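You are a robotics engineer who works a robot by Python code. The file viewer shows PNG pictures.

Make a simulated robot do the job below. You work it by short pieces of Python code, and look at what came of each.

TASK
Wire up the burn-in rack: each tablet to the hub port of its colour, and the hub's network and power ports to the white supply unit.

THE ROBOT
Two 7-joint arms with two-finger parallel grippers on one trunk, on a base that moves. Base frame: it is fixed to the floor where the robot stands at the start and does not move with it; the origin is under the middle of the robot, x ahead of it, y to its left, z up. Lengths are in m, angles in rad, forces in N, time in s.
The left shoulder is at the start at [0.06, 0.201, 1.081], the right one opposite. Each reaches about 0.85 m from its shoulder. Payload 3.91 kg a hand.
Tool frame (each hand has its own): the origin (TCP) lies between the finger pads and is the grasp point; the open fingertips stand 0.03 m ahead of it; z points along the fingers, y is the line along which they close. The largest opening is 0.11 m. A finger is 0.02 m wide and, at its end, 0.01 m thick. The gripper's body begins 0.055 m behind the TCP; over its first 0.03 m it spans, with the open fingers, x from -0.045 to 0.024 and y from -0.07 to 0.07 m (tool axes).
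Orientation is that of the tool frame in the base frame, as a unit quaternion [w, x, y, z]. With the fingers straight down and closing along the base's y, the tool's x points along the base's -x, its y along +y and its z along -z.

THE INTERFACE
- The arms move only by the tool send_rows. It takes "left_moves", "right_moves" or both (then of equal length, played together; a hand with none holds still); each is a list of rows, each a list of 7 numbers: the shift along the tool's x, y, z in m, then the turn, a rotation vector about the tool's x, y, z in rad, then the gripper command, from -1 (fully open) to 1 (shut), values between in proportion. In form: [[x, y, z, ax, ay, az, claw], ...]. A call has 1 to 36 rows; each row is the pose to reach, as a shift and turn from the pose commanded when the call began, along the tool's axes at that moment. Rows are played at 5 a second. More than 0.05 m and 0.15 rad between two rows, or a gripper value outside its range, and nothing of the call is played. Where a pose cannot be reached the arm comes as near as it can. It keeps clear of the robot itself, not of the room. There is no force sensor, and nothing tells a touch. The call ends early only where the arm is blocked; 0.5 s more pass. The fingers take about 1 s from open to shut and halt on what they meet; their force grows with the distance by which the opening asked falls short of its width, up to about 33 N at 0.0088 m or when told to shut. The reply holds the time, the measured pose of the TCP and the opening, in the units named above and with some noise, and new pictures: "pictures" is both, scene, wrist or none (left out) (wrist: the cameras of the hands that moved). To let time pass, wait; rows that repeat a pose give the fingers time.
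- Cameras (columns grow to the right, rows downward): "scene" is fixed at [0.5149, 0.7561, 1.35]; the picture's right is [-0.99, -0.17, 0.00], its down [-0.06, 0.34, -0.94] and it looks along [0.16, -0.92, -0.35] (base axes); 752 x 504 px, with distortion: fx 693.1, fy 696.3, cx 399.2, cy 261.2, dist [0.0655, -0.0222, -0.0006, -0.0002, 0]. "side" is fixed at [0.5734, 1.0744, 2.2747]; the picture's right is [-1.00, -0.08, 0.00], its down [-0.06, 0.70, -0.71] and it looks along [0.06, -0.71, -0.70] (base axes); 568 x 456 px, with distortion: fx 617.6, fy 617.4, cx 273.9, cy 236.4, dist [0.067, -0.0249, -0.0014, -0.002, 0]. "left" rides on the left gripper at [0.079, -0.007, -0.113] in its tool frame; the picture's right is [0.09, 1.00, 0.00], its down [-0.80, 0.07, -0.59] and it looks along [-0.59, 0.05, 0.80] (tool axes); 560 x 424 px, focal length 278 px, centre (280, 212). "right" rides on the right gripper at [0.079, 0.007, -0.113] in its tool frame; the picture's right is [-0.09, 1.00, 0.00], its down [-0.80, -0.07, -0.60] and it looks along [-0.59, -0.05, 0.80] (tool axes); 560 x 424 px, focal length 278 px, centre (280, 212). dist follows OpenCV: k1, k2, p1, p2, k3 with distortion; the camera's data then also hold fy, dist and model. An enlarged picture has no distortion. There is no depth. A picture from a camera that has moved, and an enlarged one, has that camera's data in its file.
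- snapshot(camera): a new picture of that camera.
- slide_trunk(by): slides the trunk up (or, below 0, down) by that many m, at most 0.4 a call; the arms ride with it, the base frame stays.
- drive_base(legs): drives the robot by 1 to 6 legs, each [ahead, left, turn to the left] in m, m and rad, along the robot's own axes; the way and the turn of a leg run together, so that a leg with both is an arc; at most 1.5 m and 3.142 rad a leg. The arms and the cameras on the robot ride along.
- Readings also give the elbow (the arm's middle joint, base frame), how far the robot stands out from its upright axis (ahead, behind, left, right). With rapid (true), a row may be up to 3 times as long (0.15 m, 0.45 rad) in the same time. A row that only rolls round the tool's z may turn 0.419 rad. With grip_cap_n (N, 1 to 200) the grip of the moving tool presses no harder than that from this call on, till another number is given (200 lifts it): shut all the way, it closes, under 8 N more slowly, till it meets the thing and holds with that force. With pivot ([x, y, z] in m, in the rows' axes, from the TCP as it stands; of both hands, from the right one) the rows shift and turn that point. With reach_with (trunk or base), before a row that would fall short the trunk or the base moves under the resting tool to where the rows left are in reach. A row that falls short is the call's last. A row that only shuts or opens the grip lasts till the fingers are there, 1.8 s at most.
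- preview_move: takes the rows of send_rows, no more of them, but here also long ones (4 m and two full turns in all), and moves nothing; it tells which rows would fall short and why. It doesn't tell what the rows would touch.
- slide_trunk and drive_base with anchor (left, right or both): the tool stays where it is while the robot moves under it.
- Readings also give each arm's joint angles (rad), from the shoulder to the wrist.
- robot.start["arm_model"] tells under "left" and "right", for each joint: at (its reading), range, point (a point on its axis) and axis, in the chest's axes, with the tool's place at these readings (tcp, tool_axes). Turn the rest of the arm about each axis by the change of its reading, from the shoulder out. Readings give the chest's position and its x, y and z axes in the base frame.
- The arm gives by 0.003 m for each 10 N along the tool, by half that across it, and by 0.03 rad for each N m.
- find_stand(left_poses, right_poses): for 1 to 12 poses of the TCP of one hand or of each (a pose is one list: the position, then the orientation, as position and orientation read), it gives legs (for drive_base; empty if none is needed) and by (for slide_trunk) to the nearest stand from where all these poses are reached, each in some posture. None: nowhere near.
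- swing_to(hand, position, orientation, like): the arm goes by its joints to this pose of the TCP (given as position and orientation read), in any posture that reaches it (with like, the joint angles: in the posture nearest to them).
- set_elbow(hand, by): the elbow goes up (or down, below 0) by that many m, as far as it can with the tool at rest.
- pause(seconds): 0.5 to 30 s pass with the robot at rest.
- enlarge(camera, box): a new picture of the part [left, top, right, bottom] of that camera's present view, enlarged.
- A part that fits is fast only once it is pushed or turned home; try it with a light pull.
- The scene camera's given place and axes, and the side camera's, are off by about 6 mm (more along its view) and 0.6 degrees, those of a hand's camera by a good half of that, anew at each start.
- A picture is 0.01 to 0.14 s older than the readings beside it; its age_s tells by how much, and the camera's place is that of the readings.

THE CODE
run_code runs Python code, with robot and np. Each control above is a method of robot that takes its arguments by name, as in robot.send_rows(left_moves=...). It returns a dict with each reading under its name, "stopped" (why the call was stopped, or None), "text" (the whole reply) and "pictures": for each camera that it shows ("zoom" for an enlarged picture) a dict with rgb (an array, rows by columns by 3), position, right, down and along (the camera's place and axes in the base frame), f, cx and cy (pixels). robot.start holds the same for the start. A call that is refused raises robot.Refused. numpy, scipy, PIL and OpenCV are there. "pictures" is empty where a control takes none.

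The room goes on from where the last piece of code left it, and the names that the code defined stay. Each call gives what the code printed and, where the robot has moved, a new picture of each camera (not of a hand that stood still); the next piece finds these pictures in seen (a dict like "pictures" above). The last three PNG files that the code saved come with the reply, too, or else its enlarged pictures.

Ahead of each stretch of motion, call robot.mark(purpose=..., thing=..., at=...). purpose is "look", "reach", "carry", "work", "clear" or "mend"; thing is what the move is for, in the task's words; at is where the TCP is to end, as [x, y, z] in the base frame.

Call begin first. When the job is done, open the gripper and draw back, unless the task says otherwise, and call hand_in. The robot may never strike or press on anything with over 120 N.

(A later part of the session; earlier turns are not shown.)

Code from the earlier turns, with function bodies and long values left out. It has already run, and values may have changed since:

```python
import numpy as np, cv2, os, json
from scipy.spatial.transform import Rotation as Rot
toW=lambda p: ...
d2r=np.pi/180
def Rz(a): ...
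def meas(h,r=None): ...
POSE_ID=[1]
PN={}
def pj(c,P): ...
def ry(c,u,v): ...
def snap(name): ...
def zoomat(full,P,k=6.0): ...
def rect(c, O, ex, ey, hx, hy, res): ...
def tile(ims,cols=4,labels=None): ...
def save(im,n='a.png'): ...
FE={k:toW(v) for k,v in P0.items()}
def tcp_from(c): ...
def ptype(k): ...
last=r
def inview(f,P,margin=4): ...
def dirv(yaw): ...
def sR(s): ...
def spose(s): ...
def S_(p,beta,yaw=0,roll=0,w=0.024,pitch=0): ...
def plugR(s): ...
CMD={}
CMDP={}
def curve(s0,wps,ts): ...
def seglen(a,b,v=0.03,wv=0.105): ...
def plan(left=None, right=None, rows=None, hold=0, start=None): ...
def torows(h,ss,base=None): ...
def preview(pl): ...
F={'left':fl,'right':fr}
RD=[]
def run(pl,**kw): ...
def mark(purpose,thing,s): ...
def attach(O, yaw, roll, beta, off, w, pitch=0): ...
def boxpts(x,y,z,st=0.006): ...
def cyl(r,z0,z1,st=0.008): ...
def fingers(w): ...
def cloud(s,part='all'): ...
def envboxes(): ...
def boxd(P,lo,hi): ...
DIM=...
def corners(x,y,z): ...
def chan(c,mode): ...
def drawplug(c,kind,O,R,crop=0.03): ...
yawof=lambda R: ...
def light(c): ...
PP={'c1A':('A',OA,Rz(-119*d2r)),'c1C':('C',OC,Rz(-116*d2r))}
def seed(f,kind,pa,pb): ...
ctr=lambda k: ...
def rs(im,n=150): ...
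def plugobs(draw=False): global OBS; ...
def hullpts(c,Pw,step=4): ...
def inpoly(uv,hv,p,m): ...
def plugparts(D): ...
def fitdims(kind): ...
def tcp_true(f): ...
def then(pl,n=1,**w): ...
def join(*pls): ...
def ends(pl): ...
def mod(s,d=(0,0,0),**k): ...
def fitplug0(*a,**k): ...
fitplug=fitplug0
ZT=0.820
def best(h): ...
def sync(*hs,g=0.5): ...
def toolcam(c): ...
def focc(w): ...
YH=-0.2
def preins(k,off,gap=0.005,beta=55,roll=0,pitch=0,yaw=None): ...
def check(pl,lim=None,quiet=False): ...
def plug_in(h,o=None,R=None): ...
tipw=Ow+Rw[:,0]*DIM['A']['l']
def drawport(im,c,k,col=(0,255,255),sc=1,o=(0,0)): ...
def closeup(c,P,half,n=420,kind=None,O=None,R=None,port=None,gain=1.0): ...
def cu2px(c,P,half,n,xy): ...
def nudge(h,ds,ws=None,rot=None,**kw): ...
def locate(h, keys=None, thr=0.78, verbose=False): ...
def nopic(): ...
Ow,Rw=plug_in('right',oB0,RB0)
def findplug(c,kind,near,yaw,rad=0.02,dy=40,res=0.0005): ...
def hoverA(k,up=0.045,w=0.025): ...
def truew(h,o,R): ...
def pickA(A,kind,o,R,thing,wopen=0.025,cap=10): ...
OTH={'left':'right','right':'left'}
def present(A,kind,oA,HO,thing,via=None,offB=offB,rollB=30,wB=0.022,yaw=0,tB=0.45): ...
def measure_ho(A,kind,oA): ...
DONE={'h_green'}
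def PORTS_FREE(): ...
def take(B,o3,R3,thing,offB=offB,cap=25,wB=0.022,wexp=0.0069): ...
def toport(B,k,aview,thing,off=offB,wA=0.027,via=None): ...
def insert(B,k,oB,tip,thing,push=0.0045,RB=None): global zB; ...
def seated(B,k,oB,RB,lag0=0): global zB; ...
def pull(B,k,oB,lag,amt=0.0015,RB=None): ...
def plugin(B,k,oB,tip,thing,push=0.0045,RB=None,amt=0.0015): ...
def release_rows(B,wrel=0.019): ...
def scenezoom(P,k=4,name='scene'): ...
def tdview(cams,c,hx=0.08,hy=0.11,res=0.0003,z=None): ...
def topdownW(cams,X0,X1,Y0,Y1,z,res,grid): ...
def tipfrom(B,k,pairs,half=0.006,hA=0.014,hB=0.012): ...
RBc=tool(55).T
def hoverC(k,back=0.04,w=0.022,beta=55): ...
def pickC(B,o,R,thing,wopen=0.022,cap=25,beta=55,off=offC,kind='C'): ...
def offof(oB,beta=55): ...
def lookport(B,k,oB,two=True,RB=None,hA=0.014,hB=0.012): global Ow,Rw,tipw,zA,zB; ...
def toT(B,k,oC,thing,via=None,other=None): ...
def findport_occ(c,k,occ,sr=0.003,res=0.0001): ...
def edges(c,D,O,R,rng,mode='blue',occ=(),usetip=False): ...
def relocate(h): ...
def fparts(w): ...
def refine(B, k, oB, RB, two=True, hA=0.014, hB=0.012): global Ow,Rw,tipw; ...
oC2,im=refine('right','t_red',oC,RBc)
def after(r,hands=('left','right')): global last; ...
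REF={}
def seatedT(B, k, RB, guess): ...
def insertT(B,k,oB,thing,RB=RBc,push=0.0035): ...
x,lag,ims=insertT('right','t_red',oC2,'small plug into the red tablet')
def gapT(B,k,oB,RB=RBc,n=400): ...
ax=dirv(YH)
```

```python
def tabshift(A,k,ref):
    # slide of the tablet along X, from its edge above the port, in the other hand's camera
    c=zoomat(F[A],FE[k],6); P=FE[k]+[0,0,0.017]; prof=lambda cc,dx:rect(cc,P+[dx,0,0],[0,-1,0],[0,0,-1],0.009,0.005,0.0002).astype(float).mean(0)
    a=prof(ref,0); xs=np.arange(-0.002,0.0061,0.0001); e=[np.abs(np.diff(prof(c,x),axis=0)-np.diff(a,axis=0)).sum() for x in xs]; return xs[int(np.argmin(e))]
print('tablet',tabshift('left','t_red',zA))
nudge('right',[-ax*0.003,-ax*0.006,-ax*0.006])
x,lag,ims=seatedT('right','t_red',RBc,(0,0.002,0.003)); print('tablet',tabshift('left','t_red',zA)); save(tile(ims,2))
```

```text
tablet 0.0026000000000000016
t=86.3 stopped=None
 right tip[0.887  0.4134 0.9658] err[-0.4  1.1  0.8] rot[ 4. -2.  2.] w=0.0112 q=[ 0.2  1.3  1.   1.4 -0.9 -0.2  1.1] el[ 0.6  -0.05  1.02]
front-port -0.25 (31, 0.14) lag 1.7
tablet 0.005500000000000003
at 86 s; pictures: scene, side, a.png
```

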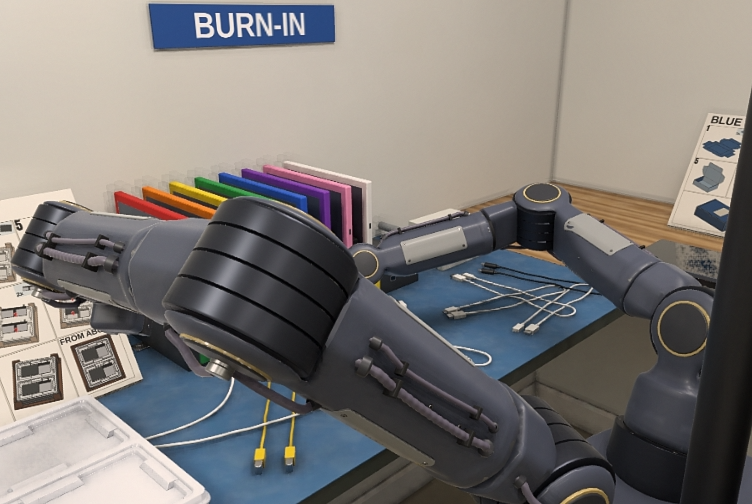

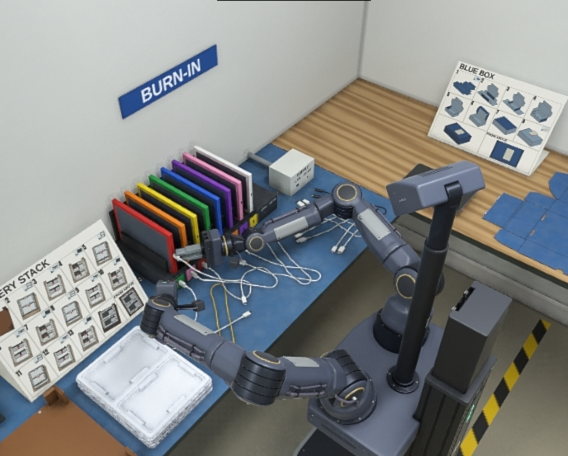

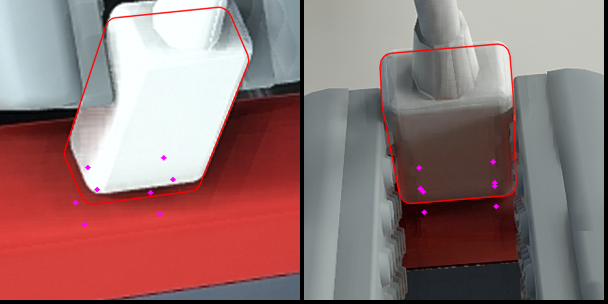

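```python
print(F['left']['pn'],zA['pn'],PN.get(('left',POSE_ID[0])))
za0=zoomat(F['left'],FE['t_red'],6)
nudge('right',[-ax*0.002,-ax*0.002])
za=zoomat(F['left'],FE['t_red'],6); zb=zoomat(F['right'],FE['t_red'],6); print(F['left']['pn'])
save(tile([za0['rgb'][110:310,180:400],za['rgb'][110:310,180:400],closeup(toolcam(zb),oC2-RBc[:,0]*0.006,0.016,300,'C',oC2,RBc,None,1.4)],3))
```

```text
[0.6319 0.5746 1.0886] [0.6328 0.5753 1.088 ] None
t=86.8 stopped=None
 right tip[0.8875 0.411  0.9644] err[ 2.2 -1.4 -0.6] rot[ 4. -2. -3.] w=0.0112 q=[ 0.2  1.3  1.   1.4 -0.8 -0.2  1.1] el[ 0.6  -0.05  1.02]
[0.632  0.5746 1.0886]
at 87 s; pictures: scene, side, a.png
```

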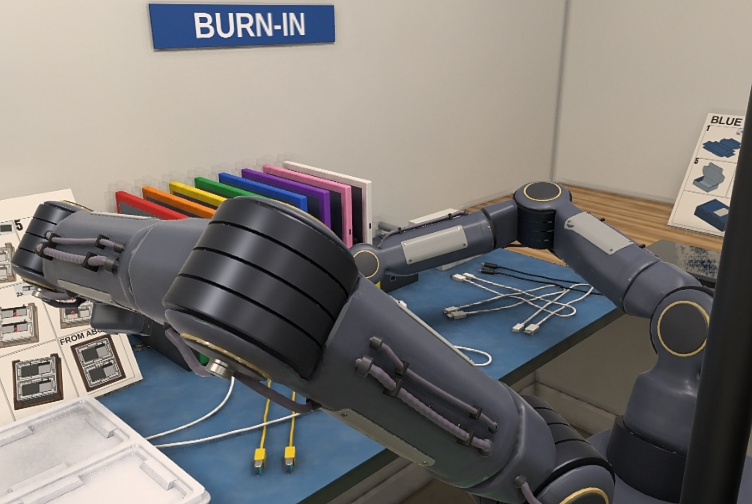

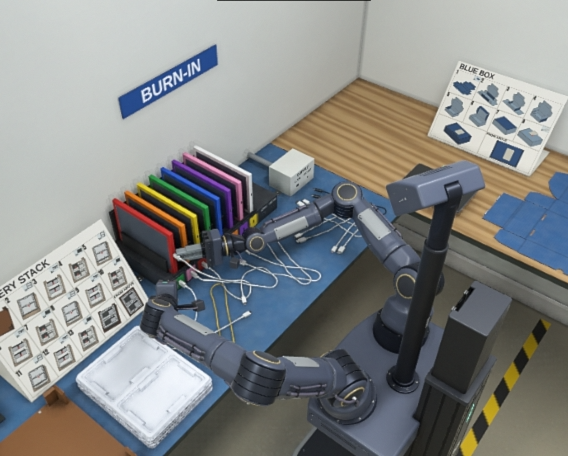

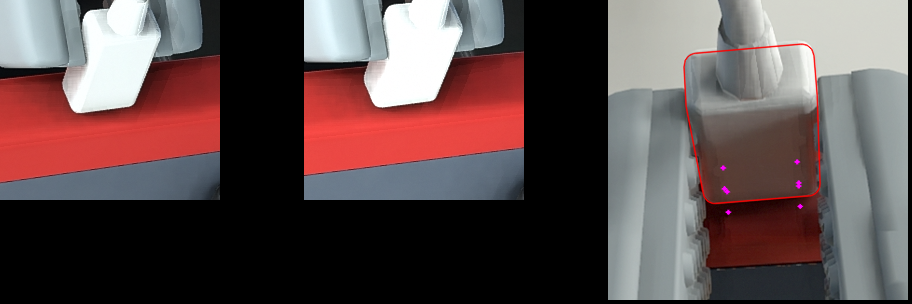

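```python
DONE.add('t_red')
def after(r,hands=('left','right')):
    global last
    last=r; POSE_ID[0]+=1; s='t=%.1f stopped=%s'%(r['time_s'],r['stopped'])
    for h in ('left','right'):
        old=F[h]; F[h]=f=snap(h); p,R=tcp_from(f); pc,Rc=CMDP[h]; pm,Rm=meas(h,r); n=PN.get((h,old['pid']))
        if h not in hands and np.linalg.norm(old['pn']-f['pn'])<0.004 and n is not None:
            PN[(h,f['pid'])]=np.r_[old['pn']+n[:3]-f['pn'],Rot.from_matrix(Rot.from_rotvec(n[3:]).as_matrix()@old['Rn']@f['Rn'].T).as_rotvec()]
        RD.append((h,f['pn'],f['Rn'],pm,Rm,pc,Rc))
        if h in hands: s+='\n %s tip%s err%s rot%s w=%.4f q=%s el%s'%(h,np.round(p+0.03*R[:,2],4),np.round((p+0.03*R[:,2]-pc-0.03*Rc[:,2])*1000,1),np.round(Rot.from_matrix(R@Rc.T).as_rotvec()*1000),r[h+'_grip_width'],np.round(r[h+'_joint angles'],1),np.round(toW(r[h+'_elbow']),2))
    print(s)
def sidemap(X0=0.53,X1=0.90,Y0=-0.3,Y1=0.62,res=0.0008):
    global SZ
    f=snap('side'); SZ=[zoomat(f,np.array([x,y,ZT]),4.5) for y in np.arange(Y0+0.1,Y1,0.18) for x in (0.63,0.79)]
    return topdownW([f]+SZ,X0,X1,Y0,Y1,ZT+0.003,res,0.05)
save(sidemap())
```

```text
at 87 s; pictures: a.png
```

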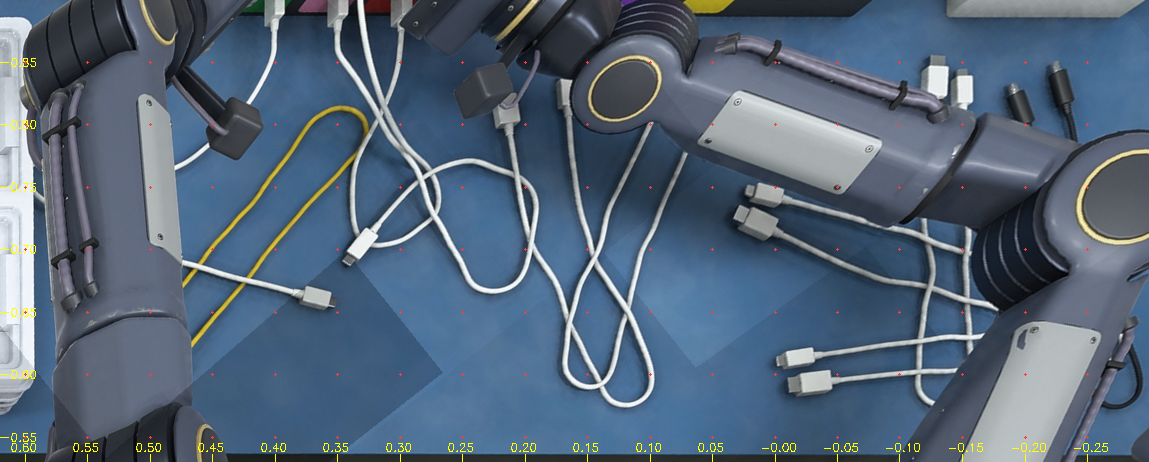

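```python
def refind(k,cams,near,yaw,rad=0.012,dy=24):
    kind=PP[k][0] if k in PP else k[-1]; bs=None
    for c in cams:
        if not inview(c,np.r_[near[:2],ZT],60): continue
        o,R,q=findplug(c,kind,near,yaw,rad,dy)
        if bs is None or q[0]>bs[2][0]: bs=(o,R,q)
    PP[k]=(kind,bs[0],bs[1]); print(k,bs[0],round(yawof(bs[1]),1),bs[2]); return bs
def releaseT(B,w=0.021):
    b0=mod(CMD[B],dirv(YH)*0.0012,w=w); return [mod(b0,w=0),b0],mod(b0,-0.04*sR(b0)[:,2])
def gohoverC(B,k,thing,rr,b1,via=None,other=None,back=0.035):
    hv=hoverC(k,back); hv[4]=b1[4]+((hv[4]-b1[4]+180)%360-180); p0={B:np.array(rr)}
    kw={B:[b1]+(via or [])+[mod(hv,[0,0,0.022],roll=hv[6]+0.15*(b1[6]-hv[6])),hv]}
    if other is not None: kw[OTH[B]]=other; p0[OTH[B]]=np.array([CMD[OTH[B]]]*len(rr))
    p=plan(**kw,start=ends(p0),hold=1); check(p); mark('reach',thing,hv); run(join(p0,p))
    locate(B,PORTS_FREE()); z=zoomat(F[B],ctr(k),3.5); o,R,q=refind(k,[z],ctr(k),yawof(PP[k][2]),0.012,20)
    return o,R,drawplug(z,'C',o,R,0)
refind('c3C',SZ,[0.822,0.168],5)
rr,b1=releaseT('right'); thing="small plug of the orange tablet's cable"
o,R,im=gohoverC('right','c3C',thing,rr,b1); save(tile([im,zoomat(F['left'],FE['t_red']-[0.02,0,0.02],3)['rgb']],2))
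```

```text
c3C [0.8354 0.1675 0.8233] 2.3 (0.75, 14, 0.11)
rows 20 clear: {'rf-tabs': (8.1, 0)}
t=91.8 stopped=None
 right tip[0.8154 0.1686 0.8617] err[-1.2  1.8  0.2] rot[-3. -1.  4.] w=0.0215 q=[ 0.1  0.7  0.6  1.7 -1.4  0.8  1.2] el[ 0.5  -0.06  1.19]
locate right 6 ports; corr [-0.08 -0.5  -0.15  1.35  0.05 -1.19] sd [0.16 0.23 0.22] res 0.7
c3C [0.8354 0.1679 0.8233] 4.3 (1.23, 64, 0.53)
at 92 s; pictures: scene, right, side, a.png
```

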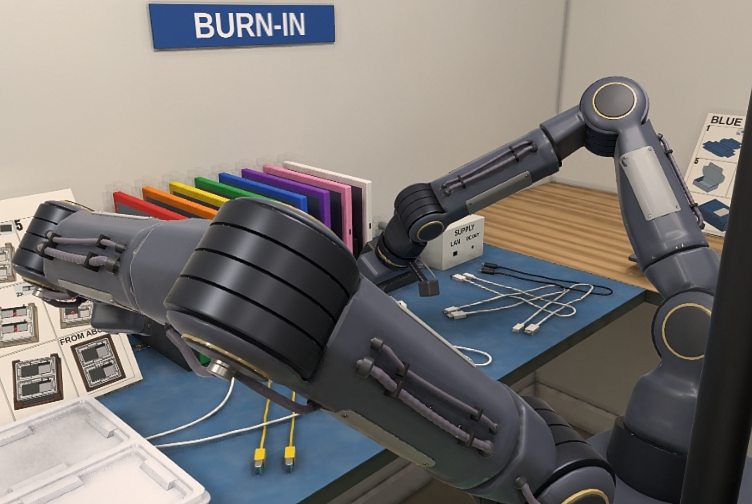

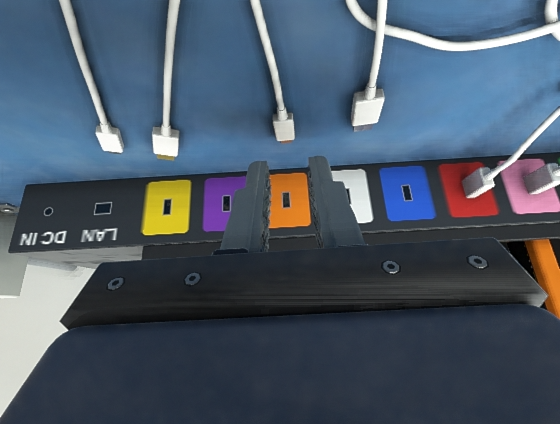

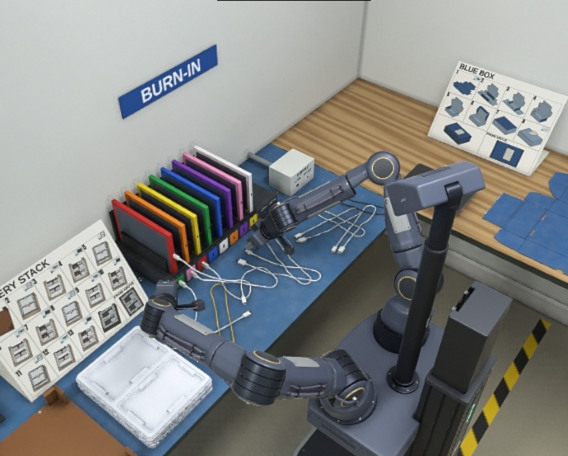

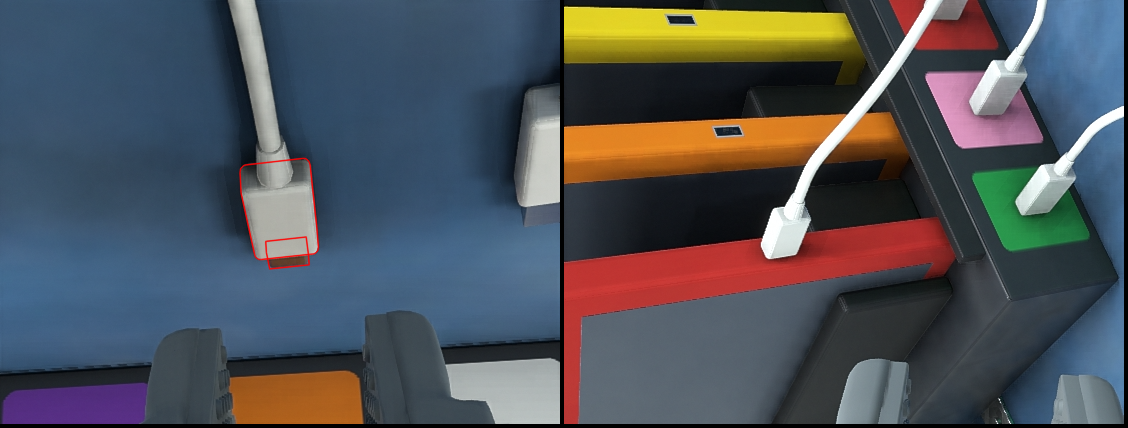

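```python
locate('left',PORTS_FREE(),verbose=True)
oC,im=pickC('right',o,R,thing); assert abs(last['right_grip_width']-0.0112)<0.001
toT('right','t_orange',oC,"small plug to the orange tablet")
def lookT(B,k,oC,RB=RBc,two=True):
    global zA,zB
    zB=zoomat(F[B],FE[k],6)
    if two: zA=zoomat(F[OTH[B]],FE[k],6)
    return refine(B,k,oC,RB,two)
oC2,im=lookT('right','t_orange',oC); save(im)
```

```text
[('h_blue', 0.99, (-2.11, -0.5)), ('t_orange', 0.96, (-1.86, -0.06)), ('t_yellow', 0.97, (-2.07, -0.09)), ('t_green', 0.96, (-2.22, -0.12))]
locate left 4 ports; corr [ 0.74  1.06 -0.29 -0.1   0.16  0.47] sd [0.5  0.41 0.35] res 0.4
t=93.9 stopped=None
 right tip[0.827  0.1672 0.8278] err[-0.2 -0.   1.2] rot[-1.  4. -1.] w=0.0111 q=[ 0.1  0.8  0.6  1.7 -1.5  0.7  1.2] el[ 0.52 -0.05  1.17]
locate right 7 ports; corr [ 0.11 -0.68 -0.3   0.52  0.07 -0.27] sd [0.13 0.19 0.21] res 0.6
tip z 0.007451632048003365 w 0.0111
in hand [-0.0045  0.      0.0381] nominal [-0.005   0.      0.0374] moved [-0.1 -0.7  0. ] (57, 0.41)
rows 19 clear: {'rf-tabs': (11.4, 17), 'rf-table': (13.7, 0)}
t=97.9 stopped=None
 right tip[0.8764 0.3607 0.9655] err[ 2.1 -0.6  0.8] rot[ 0. -3. -4.] w=0.0111 q=[ 0.3  1.1  0.8  1.5 -1.1 -0.4  1.5] el[ 0.58 -0.08  1.07]
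right port score 0.95; left port score 0.97; (106, 0.27) in hand [-0.0042 -0.0001  0.0374] tip-port [-3.47 -1.23 -0.75]
at 98 s; pictures: scene, right, side, a.png
```

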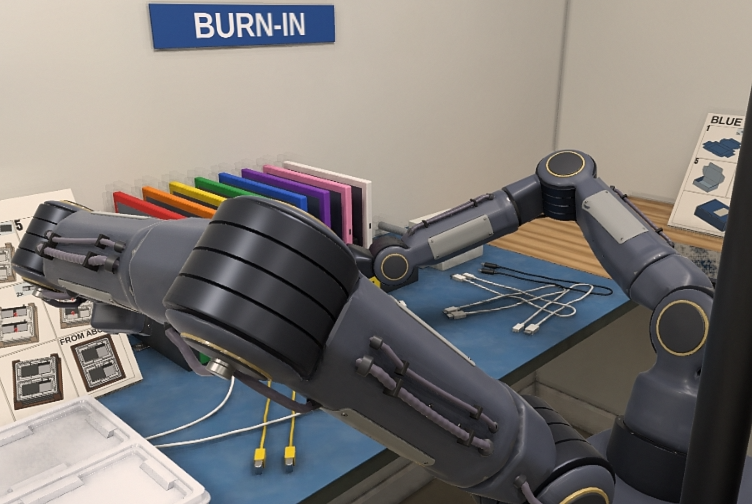

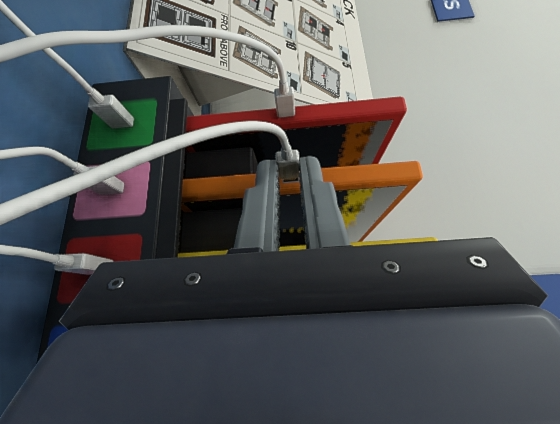

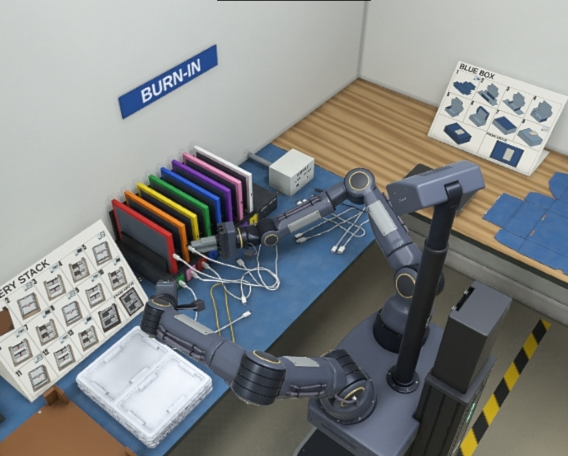

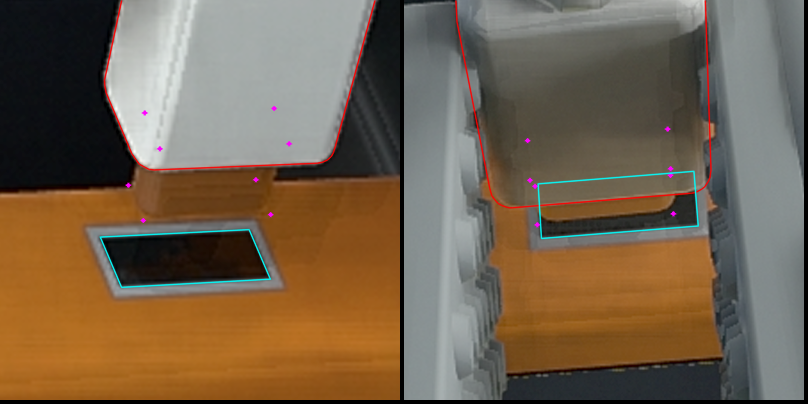

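```python
def pluginT(B,k,oB,thing,push=0.0085):
    ax=dirv(YH); zref=zA
    x,lag,ims=insertT(B,k,oB,thing,push=push); ts=tabshift(OTH[B],k,zref); print('tablet slid %.1f'%(ts*1000)); ok=False
    if x>ts-0.0012 and x>-0.001:
        nudge(B,[-ax*lag*0.7,-ax*(lag+0.0025),-ax*(lag+0.0025)])
        x2,lag2,im2=seatedT(B,k,RBc,(x-0.003,x-0.0015,x)); ts2=tabshift(OTH[B],k,zref); print('tablet slid %.1f'%(ts2*1000)); ims+=im2
        ok=(x2-ts2)>(x-ts)-0.0008
        if ok: DONE.add(k)
    print('FAST' if ok else 'NOT FAST'); save(tile(ims,4)); return ok
ok=pluginT('right','t_orange',oC2,'small plug into the orange tablet')
```

```text
t=100.4 stopped=None
 right tip[0.8861 0.3638 0.9664] err[-7.9  1.8  1.5] rot[-3. -0. 18.] w=0.0111 q=[ 0.3  1.2  0.9  1.5 -1.3 -0.3  1.6] el[ 0.58 -0.08  1.05]
front-port 2.66 (14, 0.1) lag 5.8
tablet slid 3.4
t=101.1 stopped=None
 right tip[0.8861 0.3625 0.9647] err[ 0.5  0.5 -0.2] rot[-0.  0.  4.] w=0.0111 q=[ 0.3  1.1  0.9  1.5 -1.2 -0.3  1.5] el[ 0.58 -0.07  1.06]
front-port 0.55 (56, 0.27) lag -0.4
tablet slid 0.1
FAST
at 101 s; pictures: scene, right, side, a.png
```

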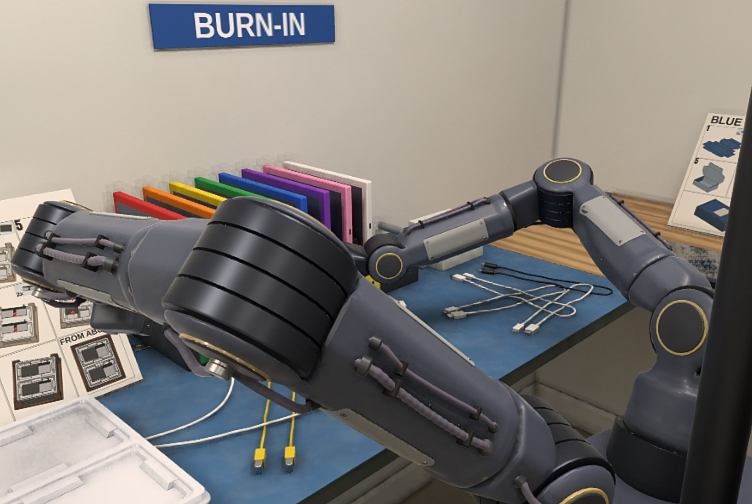

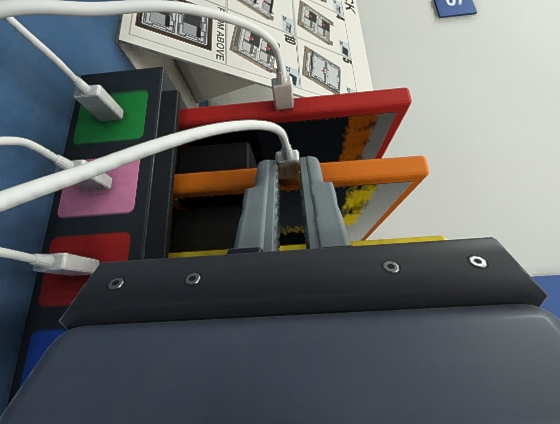

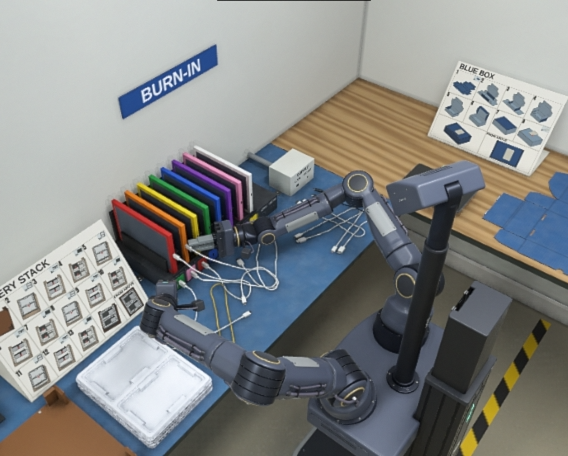

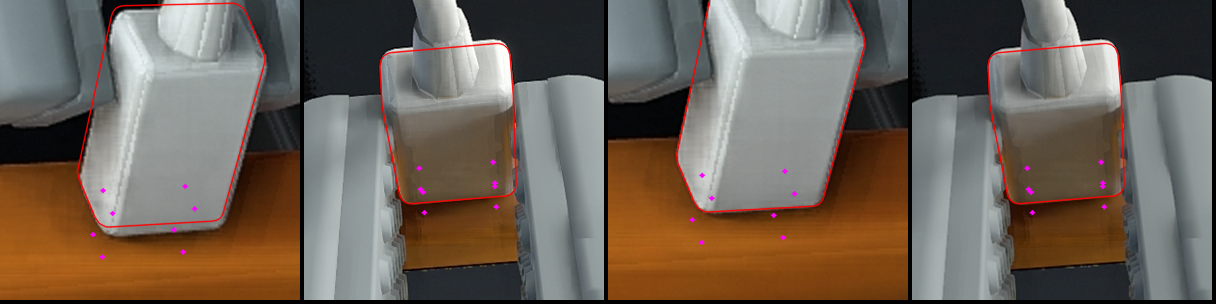

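```python
save(sidemap(Y0=-0.3,Y1=0.5))
```

```text
at 101 s; pictures: a.png
```

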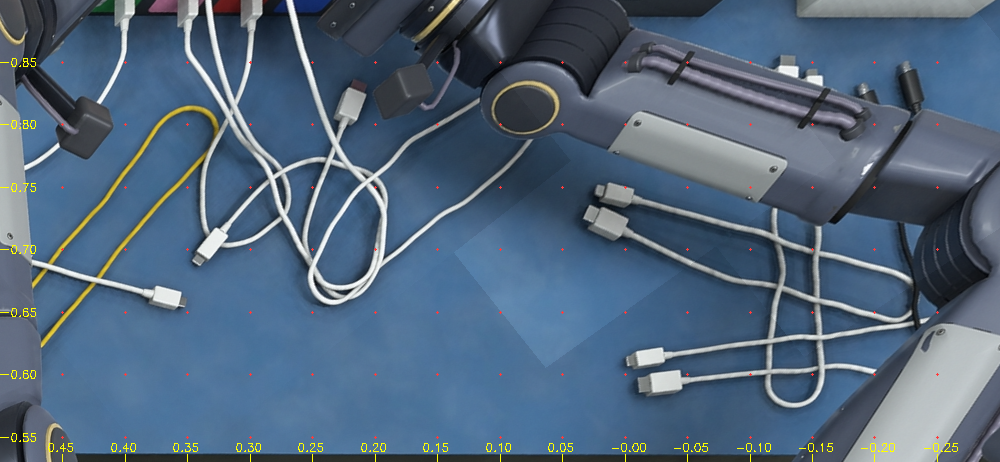

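```python
PP['c4C']=('C',np.array([0.832,0.049,ZT+.0033]),Rz(-33*d2r))
rr,b1=releaseT('right'); thing="small plug of the yellow tablet's cable"
o,R,im=gohoverC('right','c4C',thing,rr,b1,back=0.04); save(im)
```

```text
rows 21 clear: {'rf-tabs': (7.9, 0)}
t=106.4 stopped=None
 right tip[0.8136 0.0602 0.8682] err[-1.4  0.1  1.7] rot[-1.  7.  0.] w=0.0215 q=[-0.7  0.7 -0.6  1.7 -0.7  0.6  1.3] el[0.45 0.09 1.24]
locate right 6 ports; corr [ 1.07  0.01 -0.45  1.92 -0.    0.36] sd [0.22 0.15 0.22] res 1.0
c4C [0.8346 0.0464 0.8233] -29.9 (1.23, 63, 0.39)
at 106 s; pictures: scene, right, side, a.png
```

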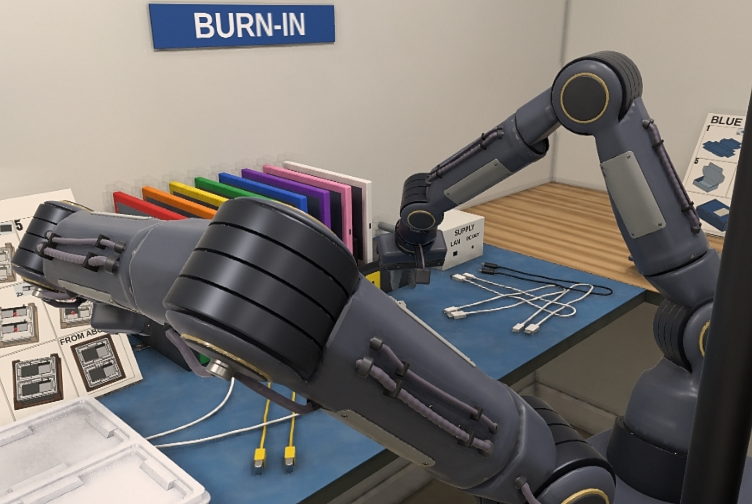

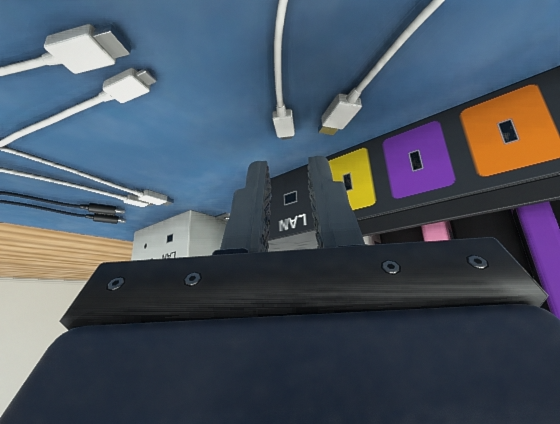

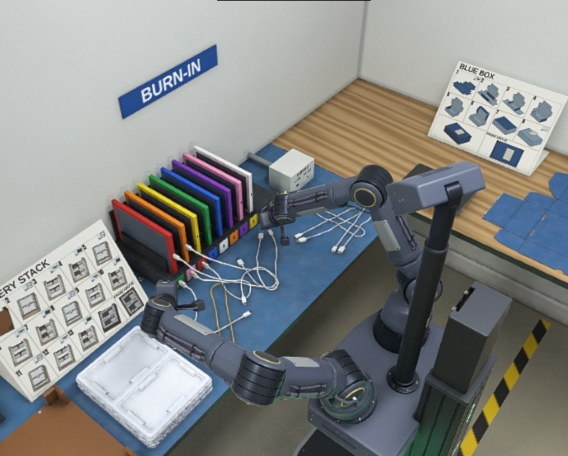

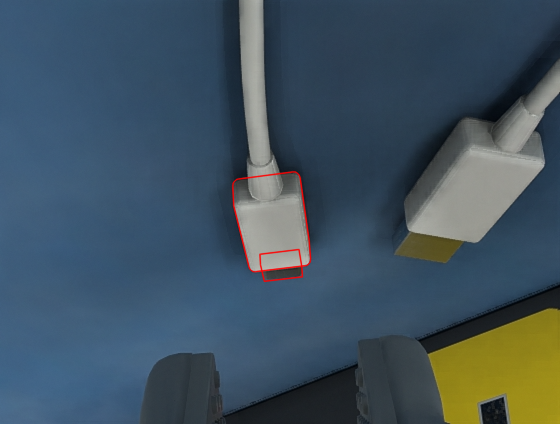

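```python
locate('left',PORTS_FREE())
oC,im=pickC('right',o,R,thing,wopen=0.021); assert abs(last['right_grip_width']-0.0112)<0.001
toT('right','t_yellow',oC,"small plug to the yellow tablet")
oC2,im=lookT('right','t_yellow',oC); save(im)
```

```text
locate left 3 ports; corr [ 0.73  0.3   0.31 -0.03 -0.28  0.35] sd [0.52 0.51 0.39] res 0.1
t=108.6 stopped=None
 right tip[0.8261 0.0507 0.8281] err[-1.4  0.3  1.6] rot[-4.  0.  1.] w=0.0114 q=[-0.6  0.8 -0.6  1.7 -0.7  0.5  1.3] el[0.48 0.1  1.22]
locate right 4 ports; corr [ 0.97  0.59 -0.99  0.12  0.16  0.16] sd [0.2 0.2 0.2] res 0.2
tip z 0.007067927425795428 w 0.0114
in hand [-0.0053 -0.0002  0.0383] nominal [-0.005   0.      0.0374] moved [0.2 0.3 0. ] (60, 0.57)
rows 20 clear: {'rf-tabs': (12.3, 18), 'rf-table': (13.6, 0)}
t=112.9 stopped=None
 right tip[0.8728 0.3112 0.9653] err[-0.6 -0.6  0.6] rot[-2. -7. -1.] w=0.0114 q=[ 0.5  1.3  1.2  1.6 -0.7 -0.   0.8] el[ 0.57 -0.14  0.97]
right port score 0.96; left port score 0.97; (118, 0.33) in hand [-0.0052 -0.0001  0.0384] tip-port [-5.61 -0.49 -0.52]
at 113 s; pictures: scene, right, side, a.png
```

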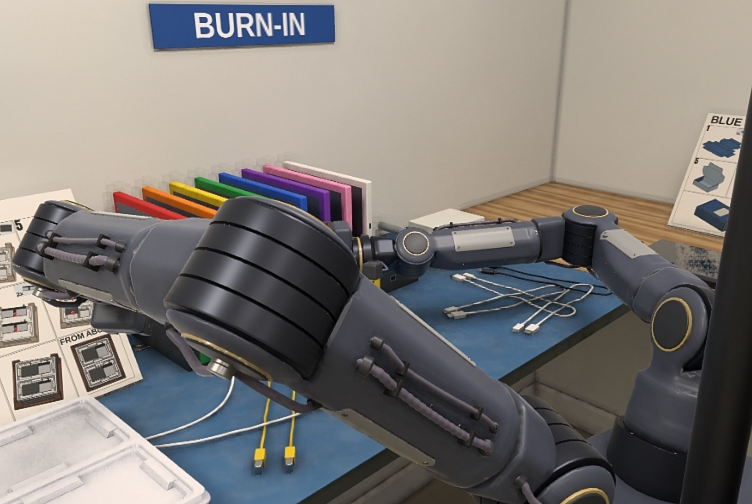

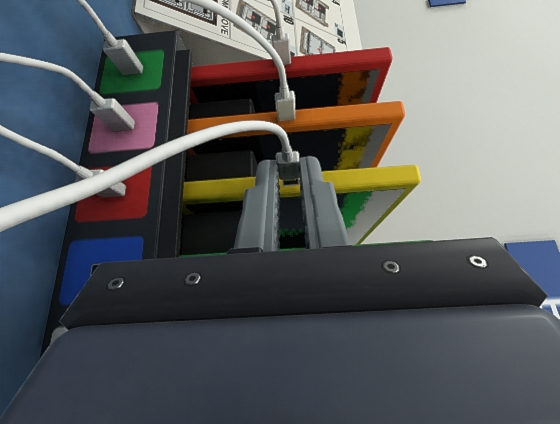

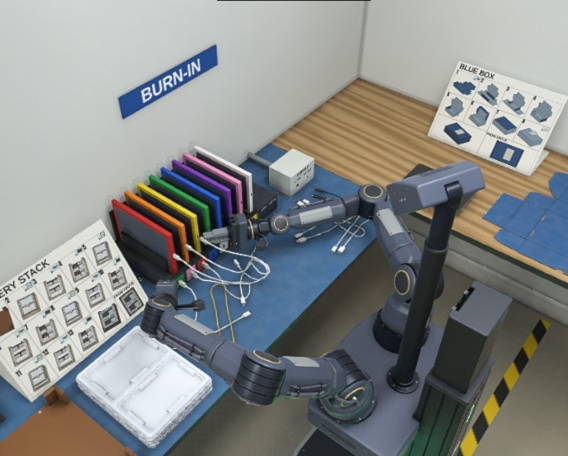

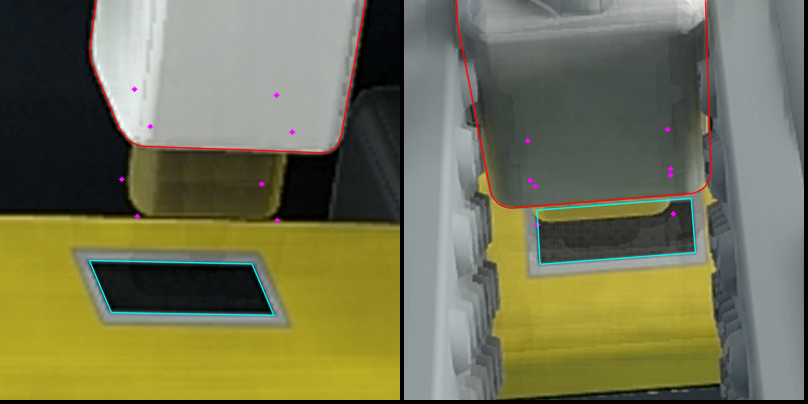

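```python
ok=pluginT('right','t_yellow',oC2,'small plug into the yellow tablet')
save(sidemap(Y0=-0.3,Y1=0.5),'b.png')
```

```text
t=115.6 stopped=None
 right tip[0.8843 0.3125 0.965 ] err[-8.6  0.8  0.2] rot[ 0. -2. 19.] w=0.0114 q=[ 0.5  1.4  1.3  1.5 -0.8  0.1  0.8] el[ 0.57 -0.13  0.95]
front-port 2.43 (57, 0.21) lag 6.1
tablet slid 2.3
t=116.4 stopped=None
 right tip[0.8856 0.3114 0.9644] err[ 1.2 -0.3 -0.3] rot[ 3. -3. -1.] w=0.0114 q=[ 0.5  1.4  1.3  1.5 -0.7  0.   0.8] el[ 0.57 -0.13  0.96]
front-port -0.88 (56, 0.28) lag 0.8
tablet slid -1.3
FAST
at 116 s; pictures: scene, right, side, a.png, b.png
```

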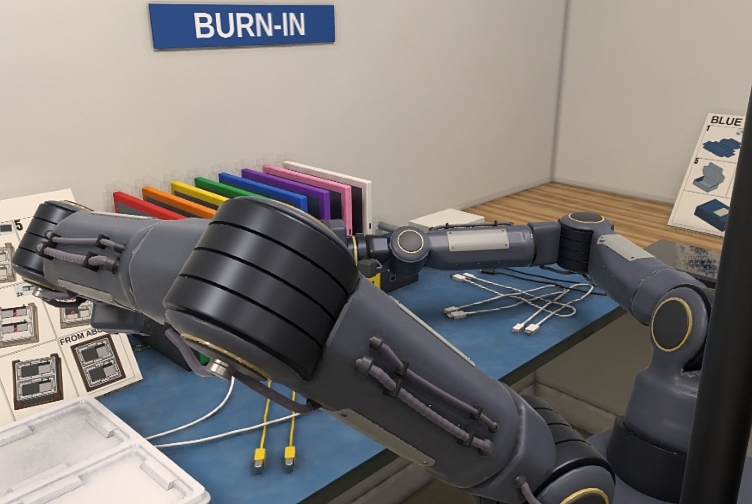

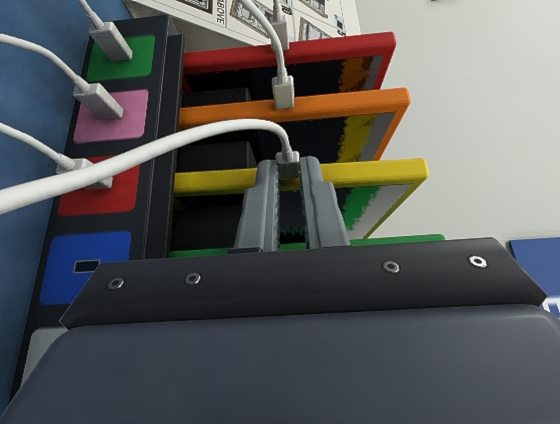

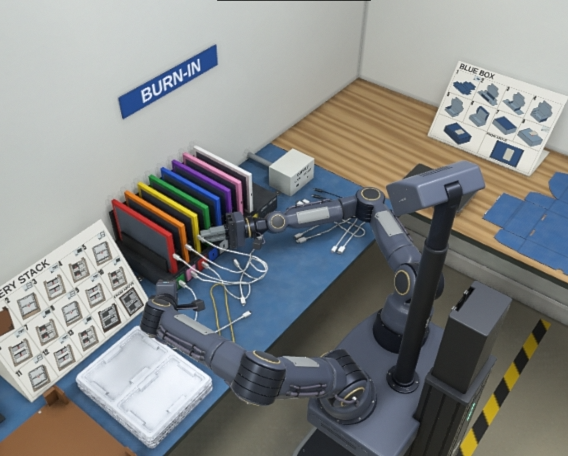

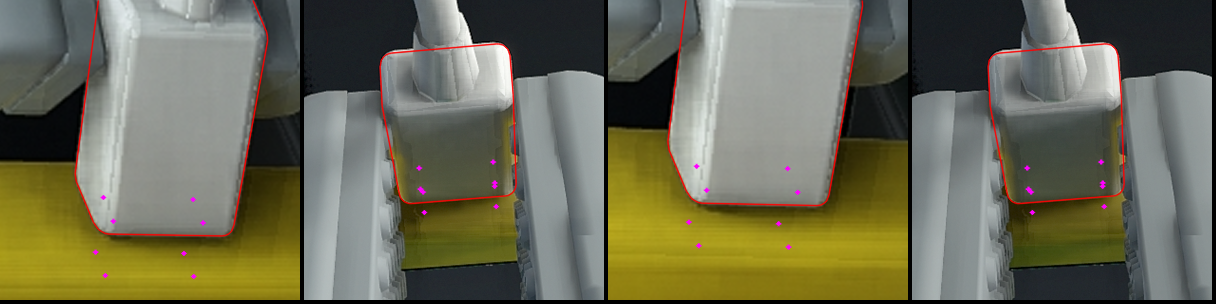

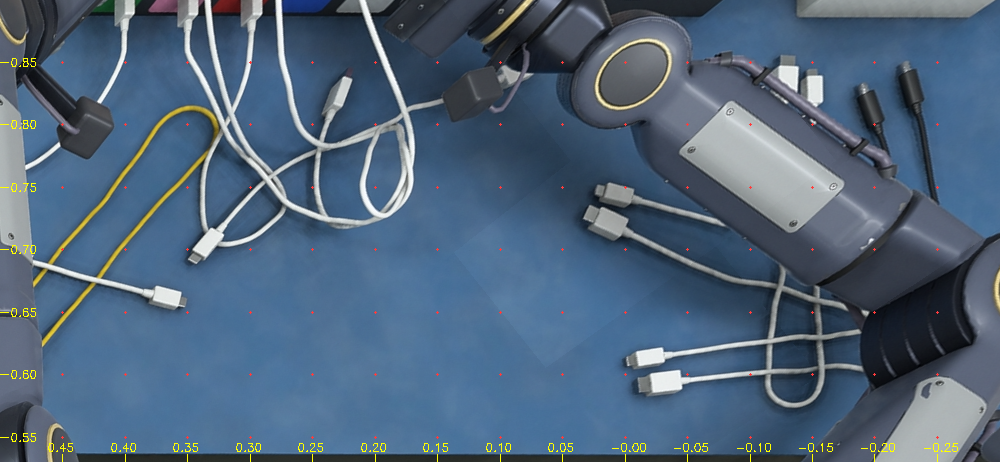

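```python
P=np.array([0.825,0.228,ZT+.006]); fs=snap('side'); zs=zoomat(fs,P,6); fc=snap('scene')
print(pj(F['left'],P),pj(fc,P))
ims=[closeup(zs,P,0.05,450)]
zl=zoomat(F['left'],P,5); ims.append(zl['rgb'])
save(tile(ims,2))
```

```text
[275.3744 -57.6127] [329.8825 333.6509]
at 116 s; pictures: a.png
```

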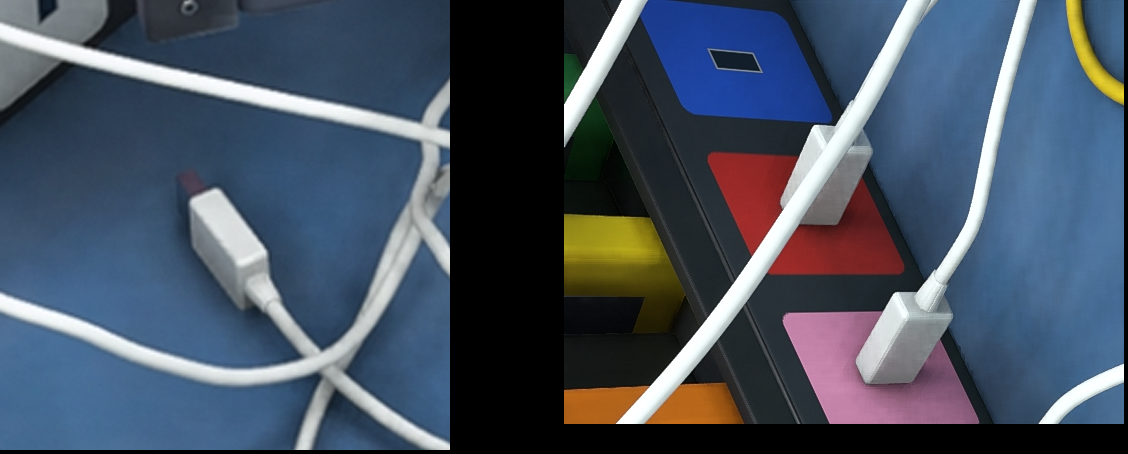

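```python
DIM['Au']=dict(DIM['A'],W=DIM['A']['T'],T=DIM['A']['W'],w=DIM['A']['t'],t=DIM['A']['w'])
o,R,q=fitplug([zs],'Au',np.array([0.834,0.226,ZT+.008]),Rz(-22*d2r)); print(o,yawof(R),q); PP['c3A']=('Au',o,R)
rr,b1=releaseT('right'); s1=S_([0.815,0.135,0.895],55,-15,10,0.02)
p0={'right':np.array(rr)}
p=plan(right=[b1,S_([0.825,0.19,0.955],55,-5,60,0.02),s1],start=ends(p0),hold=1); check(p)
mark('reach','USB plug of the cable for the orange hub port',s1); run(join(p0,p)); locate('right',PORTS_FREE())
fs=snap('side'); zs=zoomat(fs,np.array([0.79,0.25,0.87]),4); save(tile([zs['rgb'],drawplug(zoomat(F['right'],o,4),'Au',o,R,0)],2))
```

```text
[0.829  0.2299 0.828 ] -20.609642917967335 (26, 0.52)
rows 17 clear: {'rf-tabs': (9.7, 0)}
t=120.8 stopped=None
 right tip[0.8146 0.1346 0.8955] err[-0.4 -0.4  0.5] rot[-2. -2.  5.] w=0.0205 q=[-0.   0.5  0.4  1.7 -1.2  0.7  1.4] el[ 0.46 -0.04  1.22]
locate right 10 ports; corr [-0.08 -0.09 -0.08  1.19 -0.03  0.59] sd [0.12 0.13 0.21] res 1.4
at 121 s; pictures: scene, right, side, a.png
```

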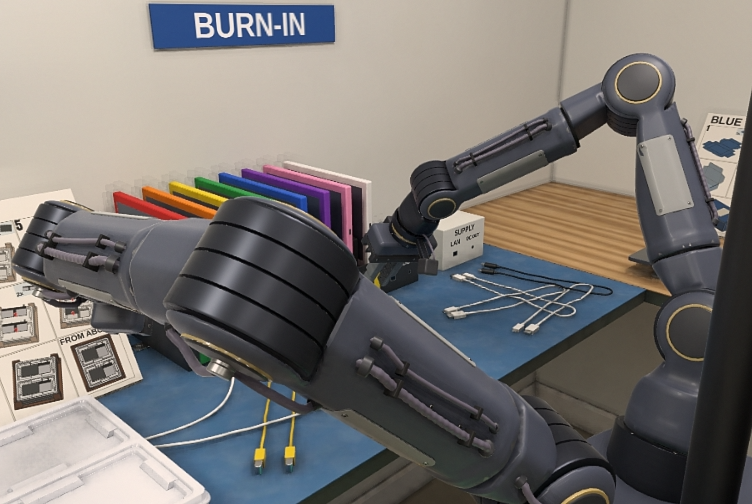

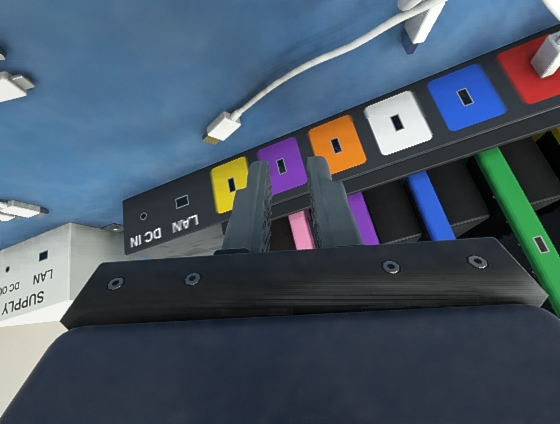

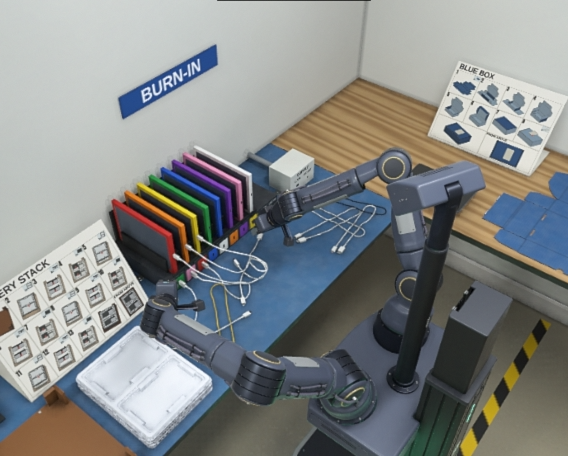

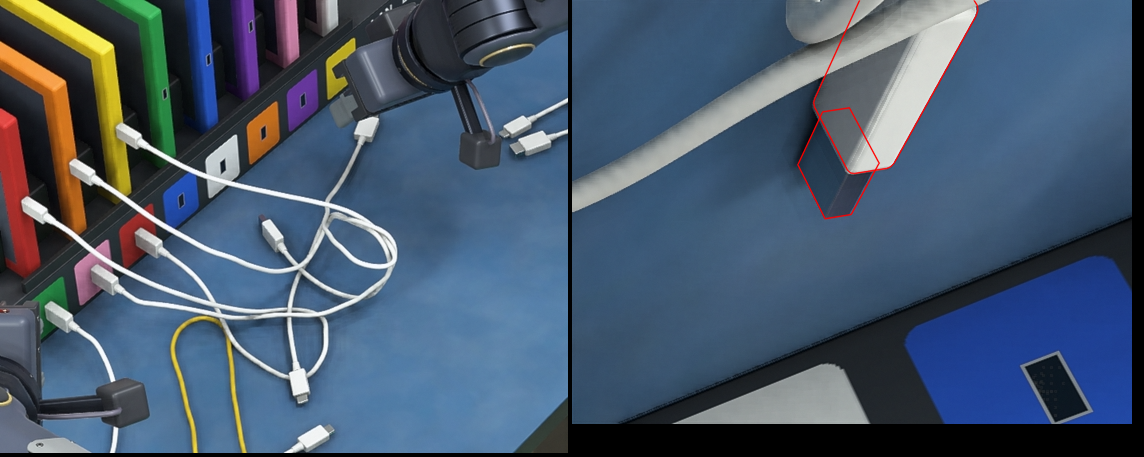

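```python
wl=S_([0.665,0.43,0.945],55,-35,0,0.022)
p=plan(left=[S_([0.71,0.50,0.985],75,0,-25,0.022),wl],hold=1); check(p)
mark('reach','USB plug of the cable for the yellow hub port',wl); run(p); locate('left',PORTS_FREE())
C0=np.array([0.77,0.25,0.865]); zl=zoomat(F['left'],C0,2.2); zs=zoomat(snap('side'),C0,5); zc=zoomat(snap('scene'),C0,3.6)
save(tile([zl['rgb'],zs['rgb'],zc['rgb']],2))
```

```text
rows 16 clear: {}
t=124.4 stopped=None
 left tip[0.6652 0.428  0.9455] err[ 0.2 -2.   0.5] rot[ 2. -0.  3.] w=0.0225 q=[ 1.3 -0.1  1.3  2.1  0.2  0.6 -0.8] el[0.28 0.54 1.28]
locate left 7 ports; corr [-0.55  0.18 -0.27  1.88  0.23 -0.52] sd [0.61 0.37 0.48] res 1.1
at 124 s; pictures: scene, left, side, a.png
```

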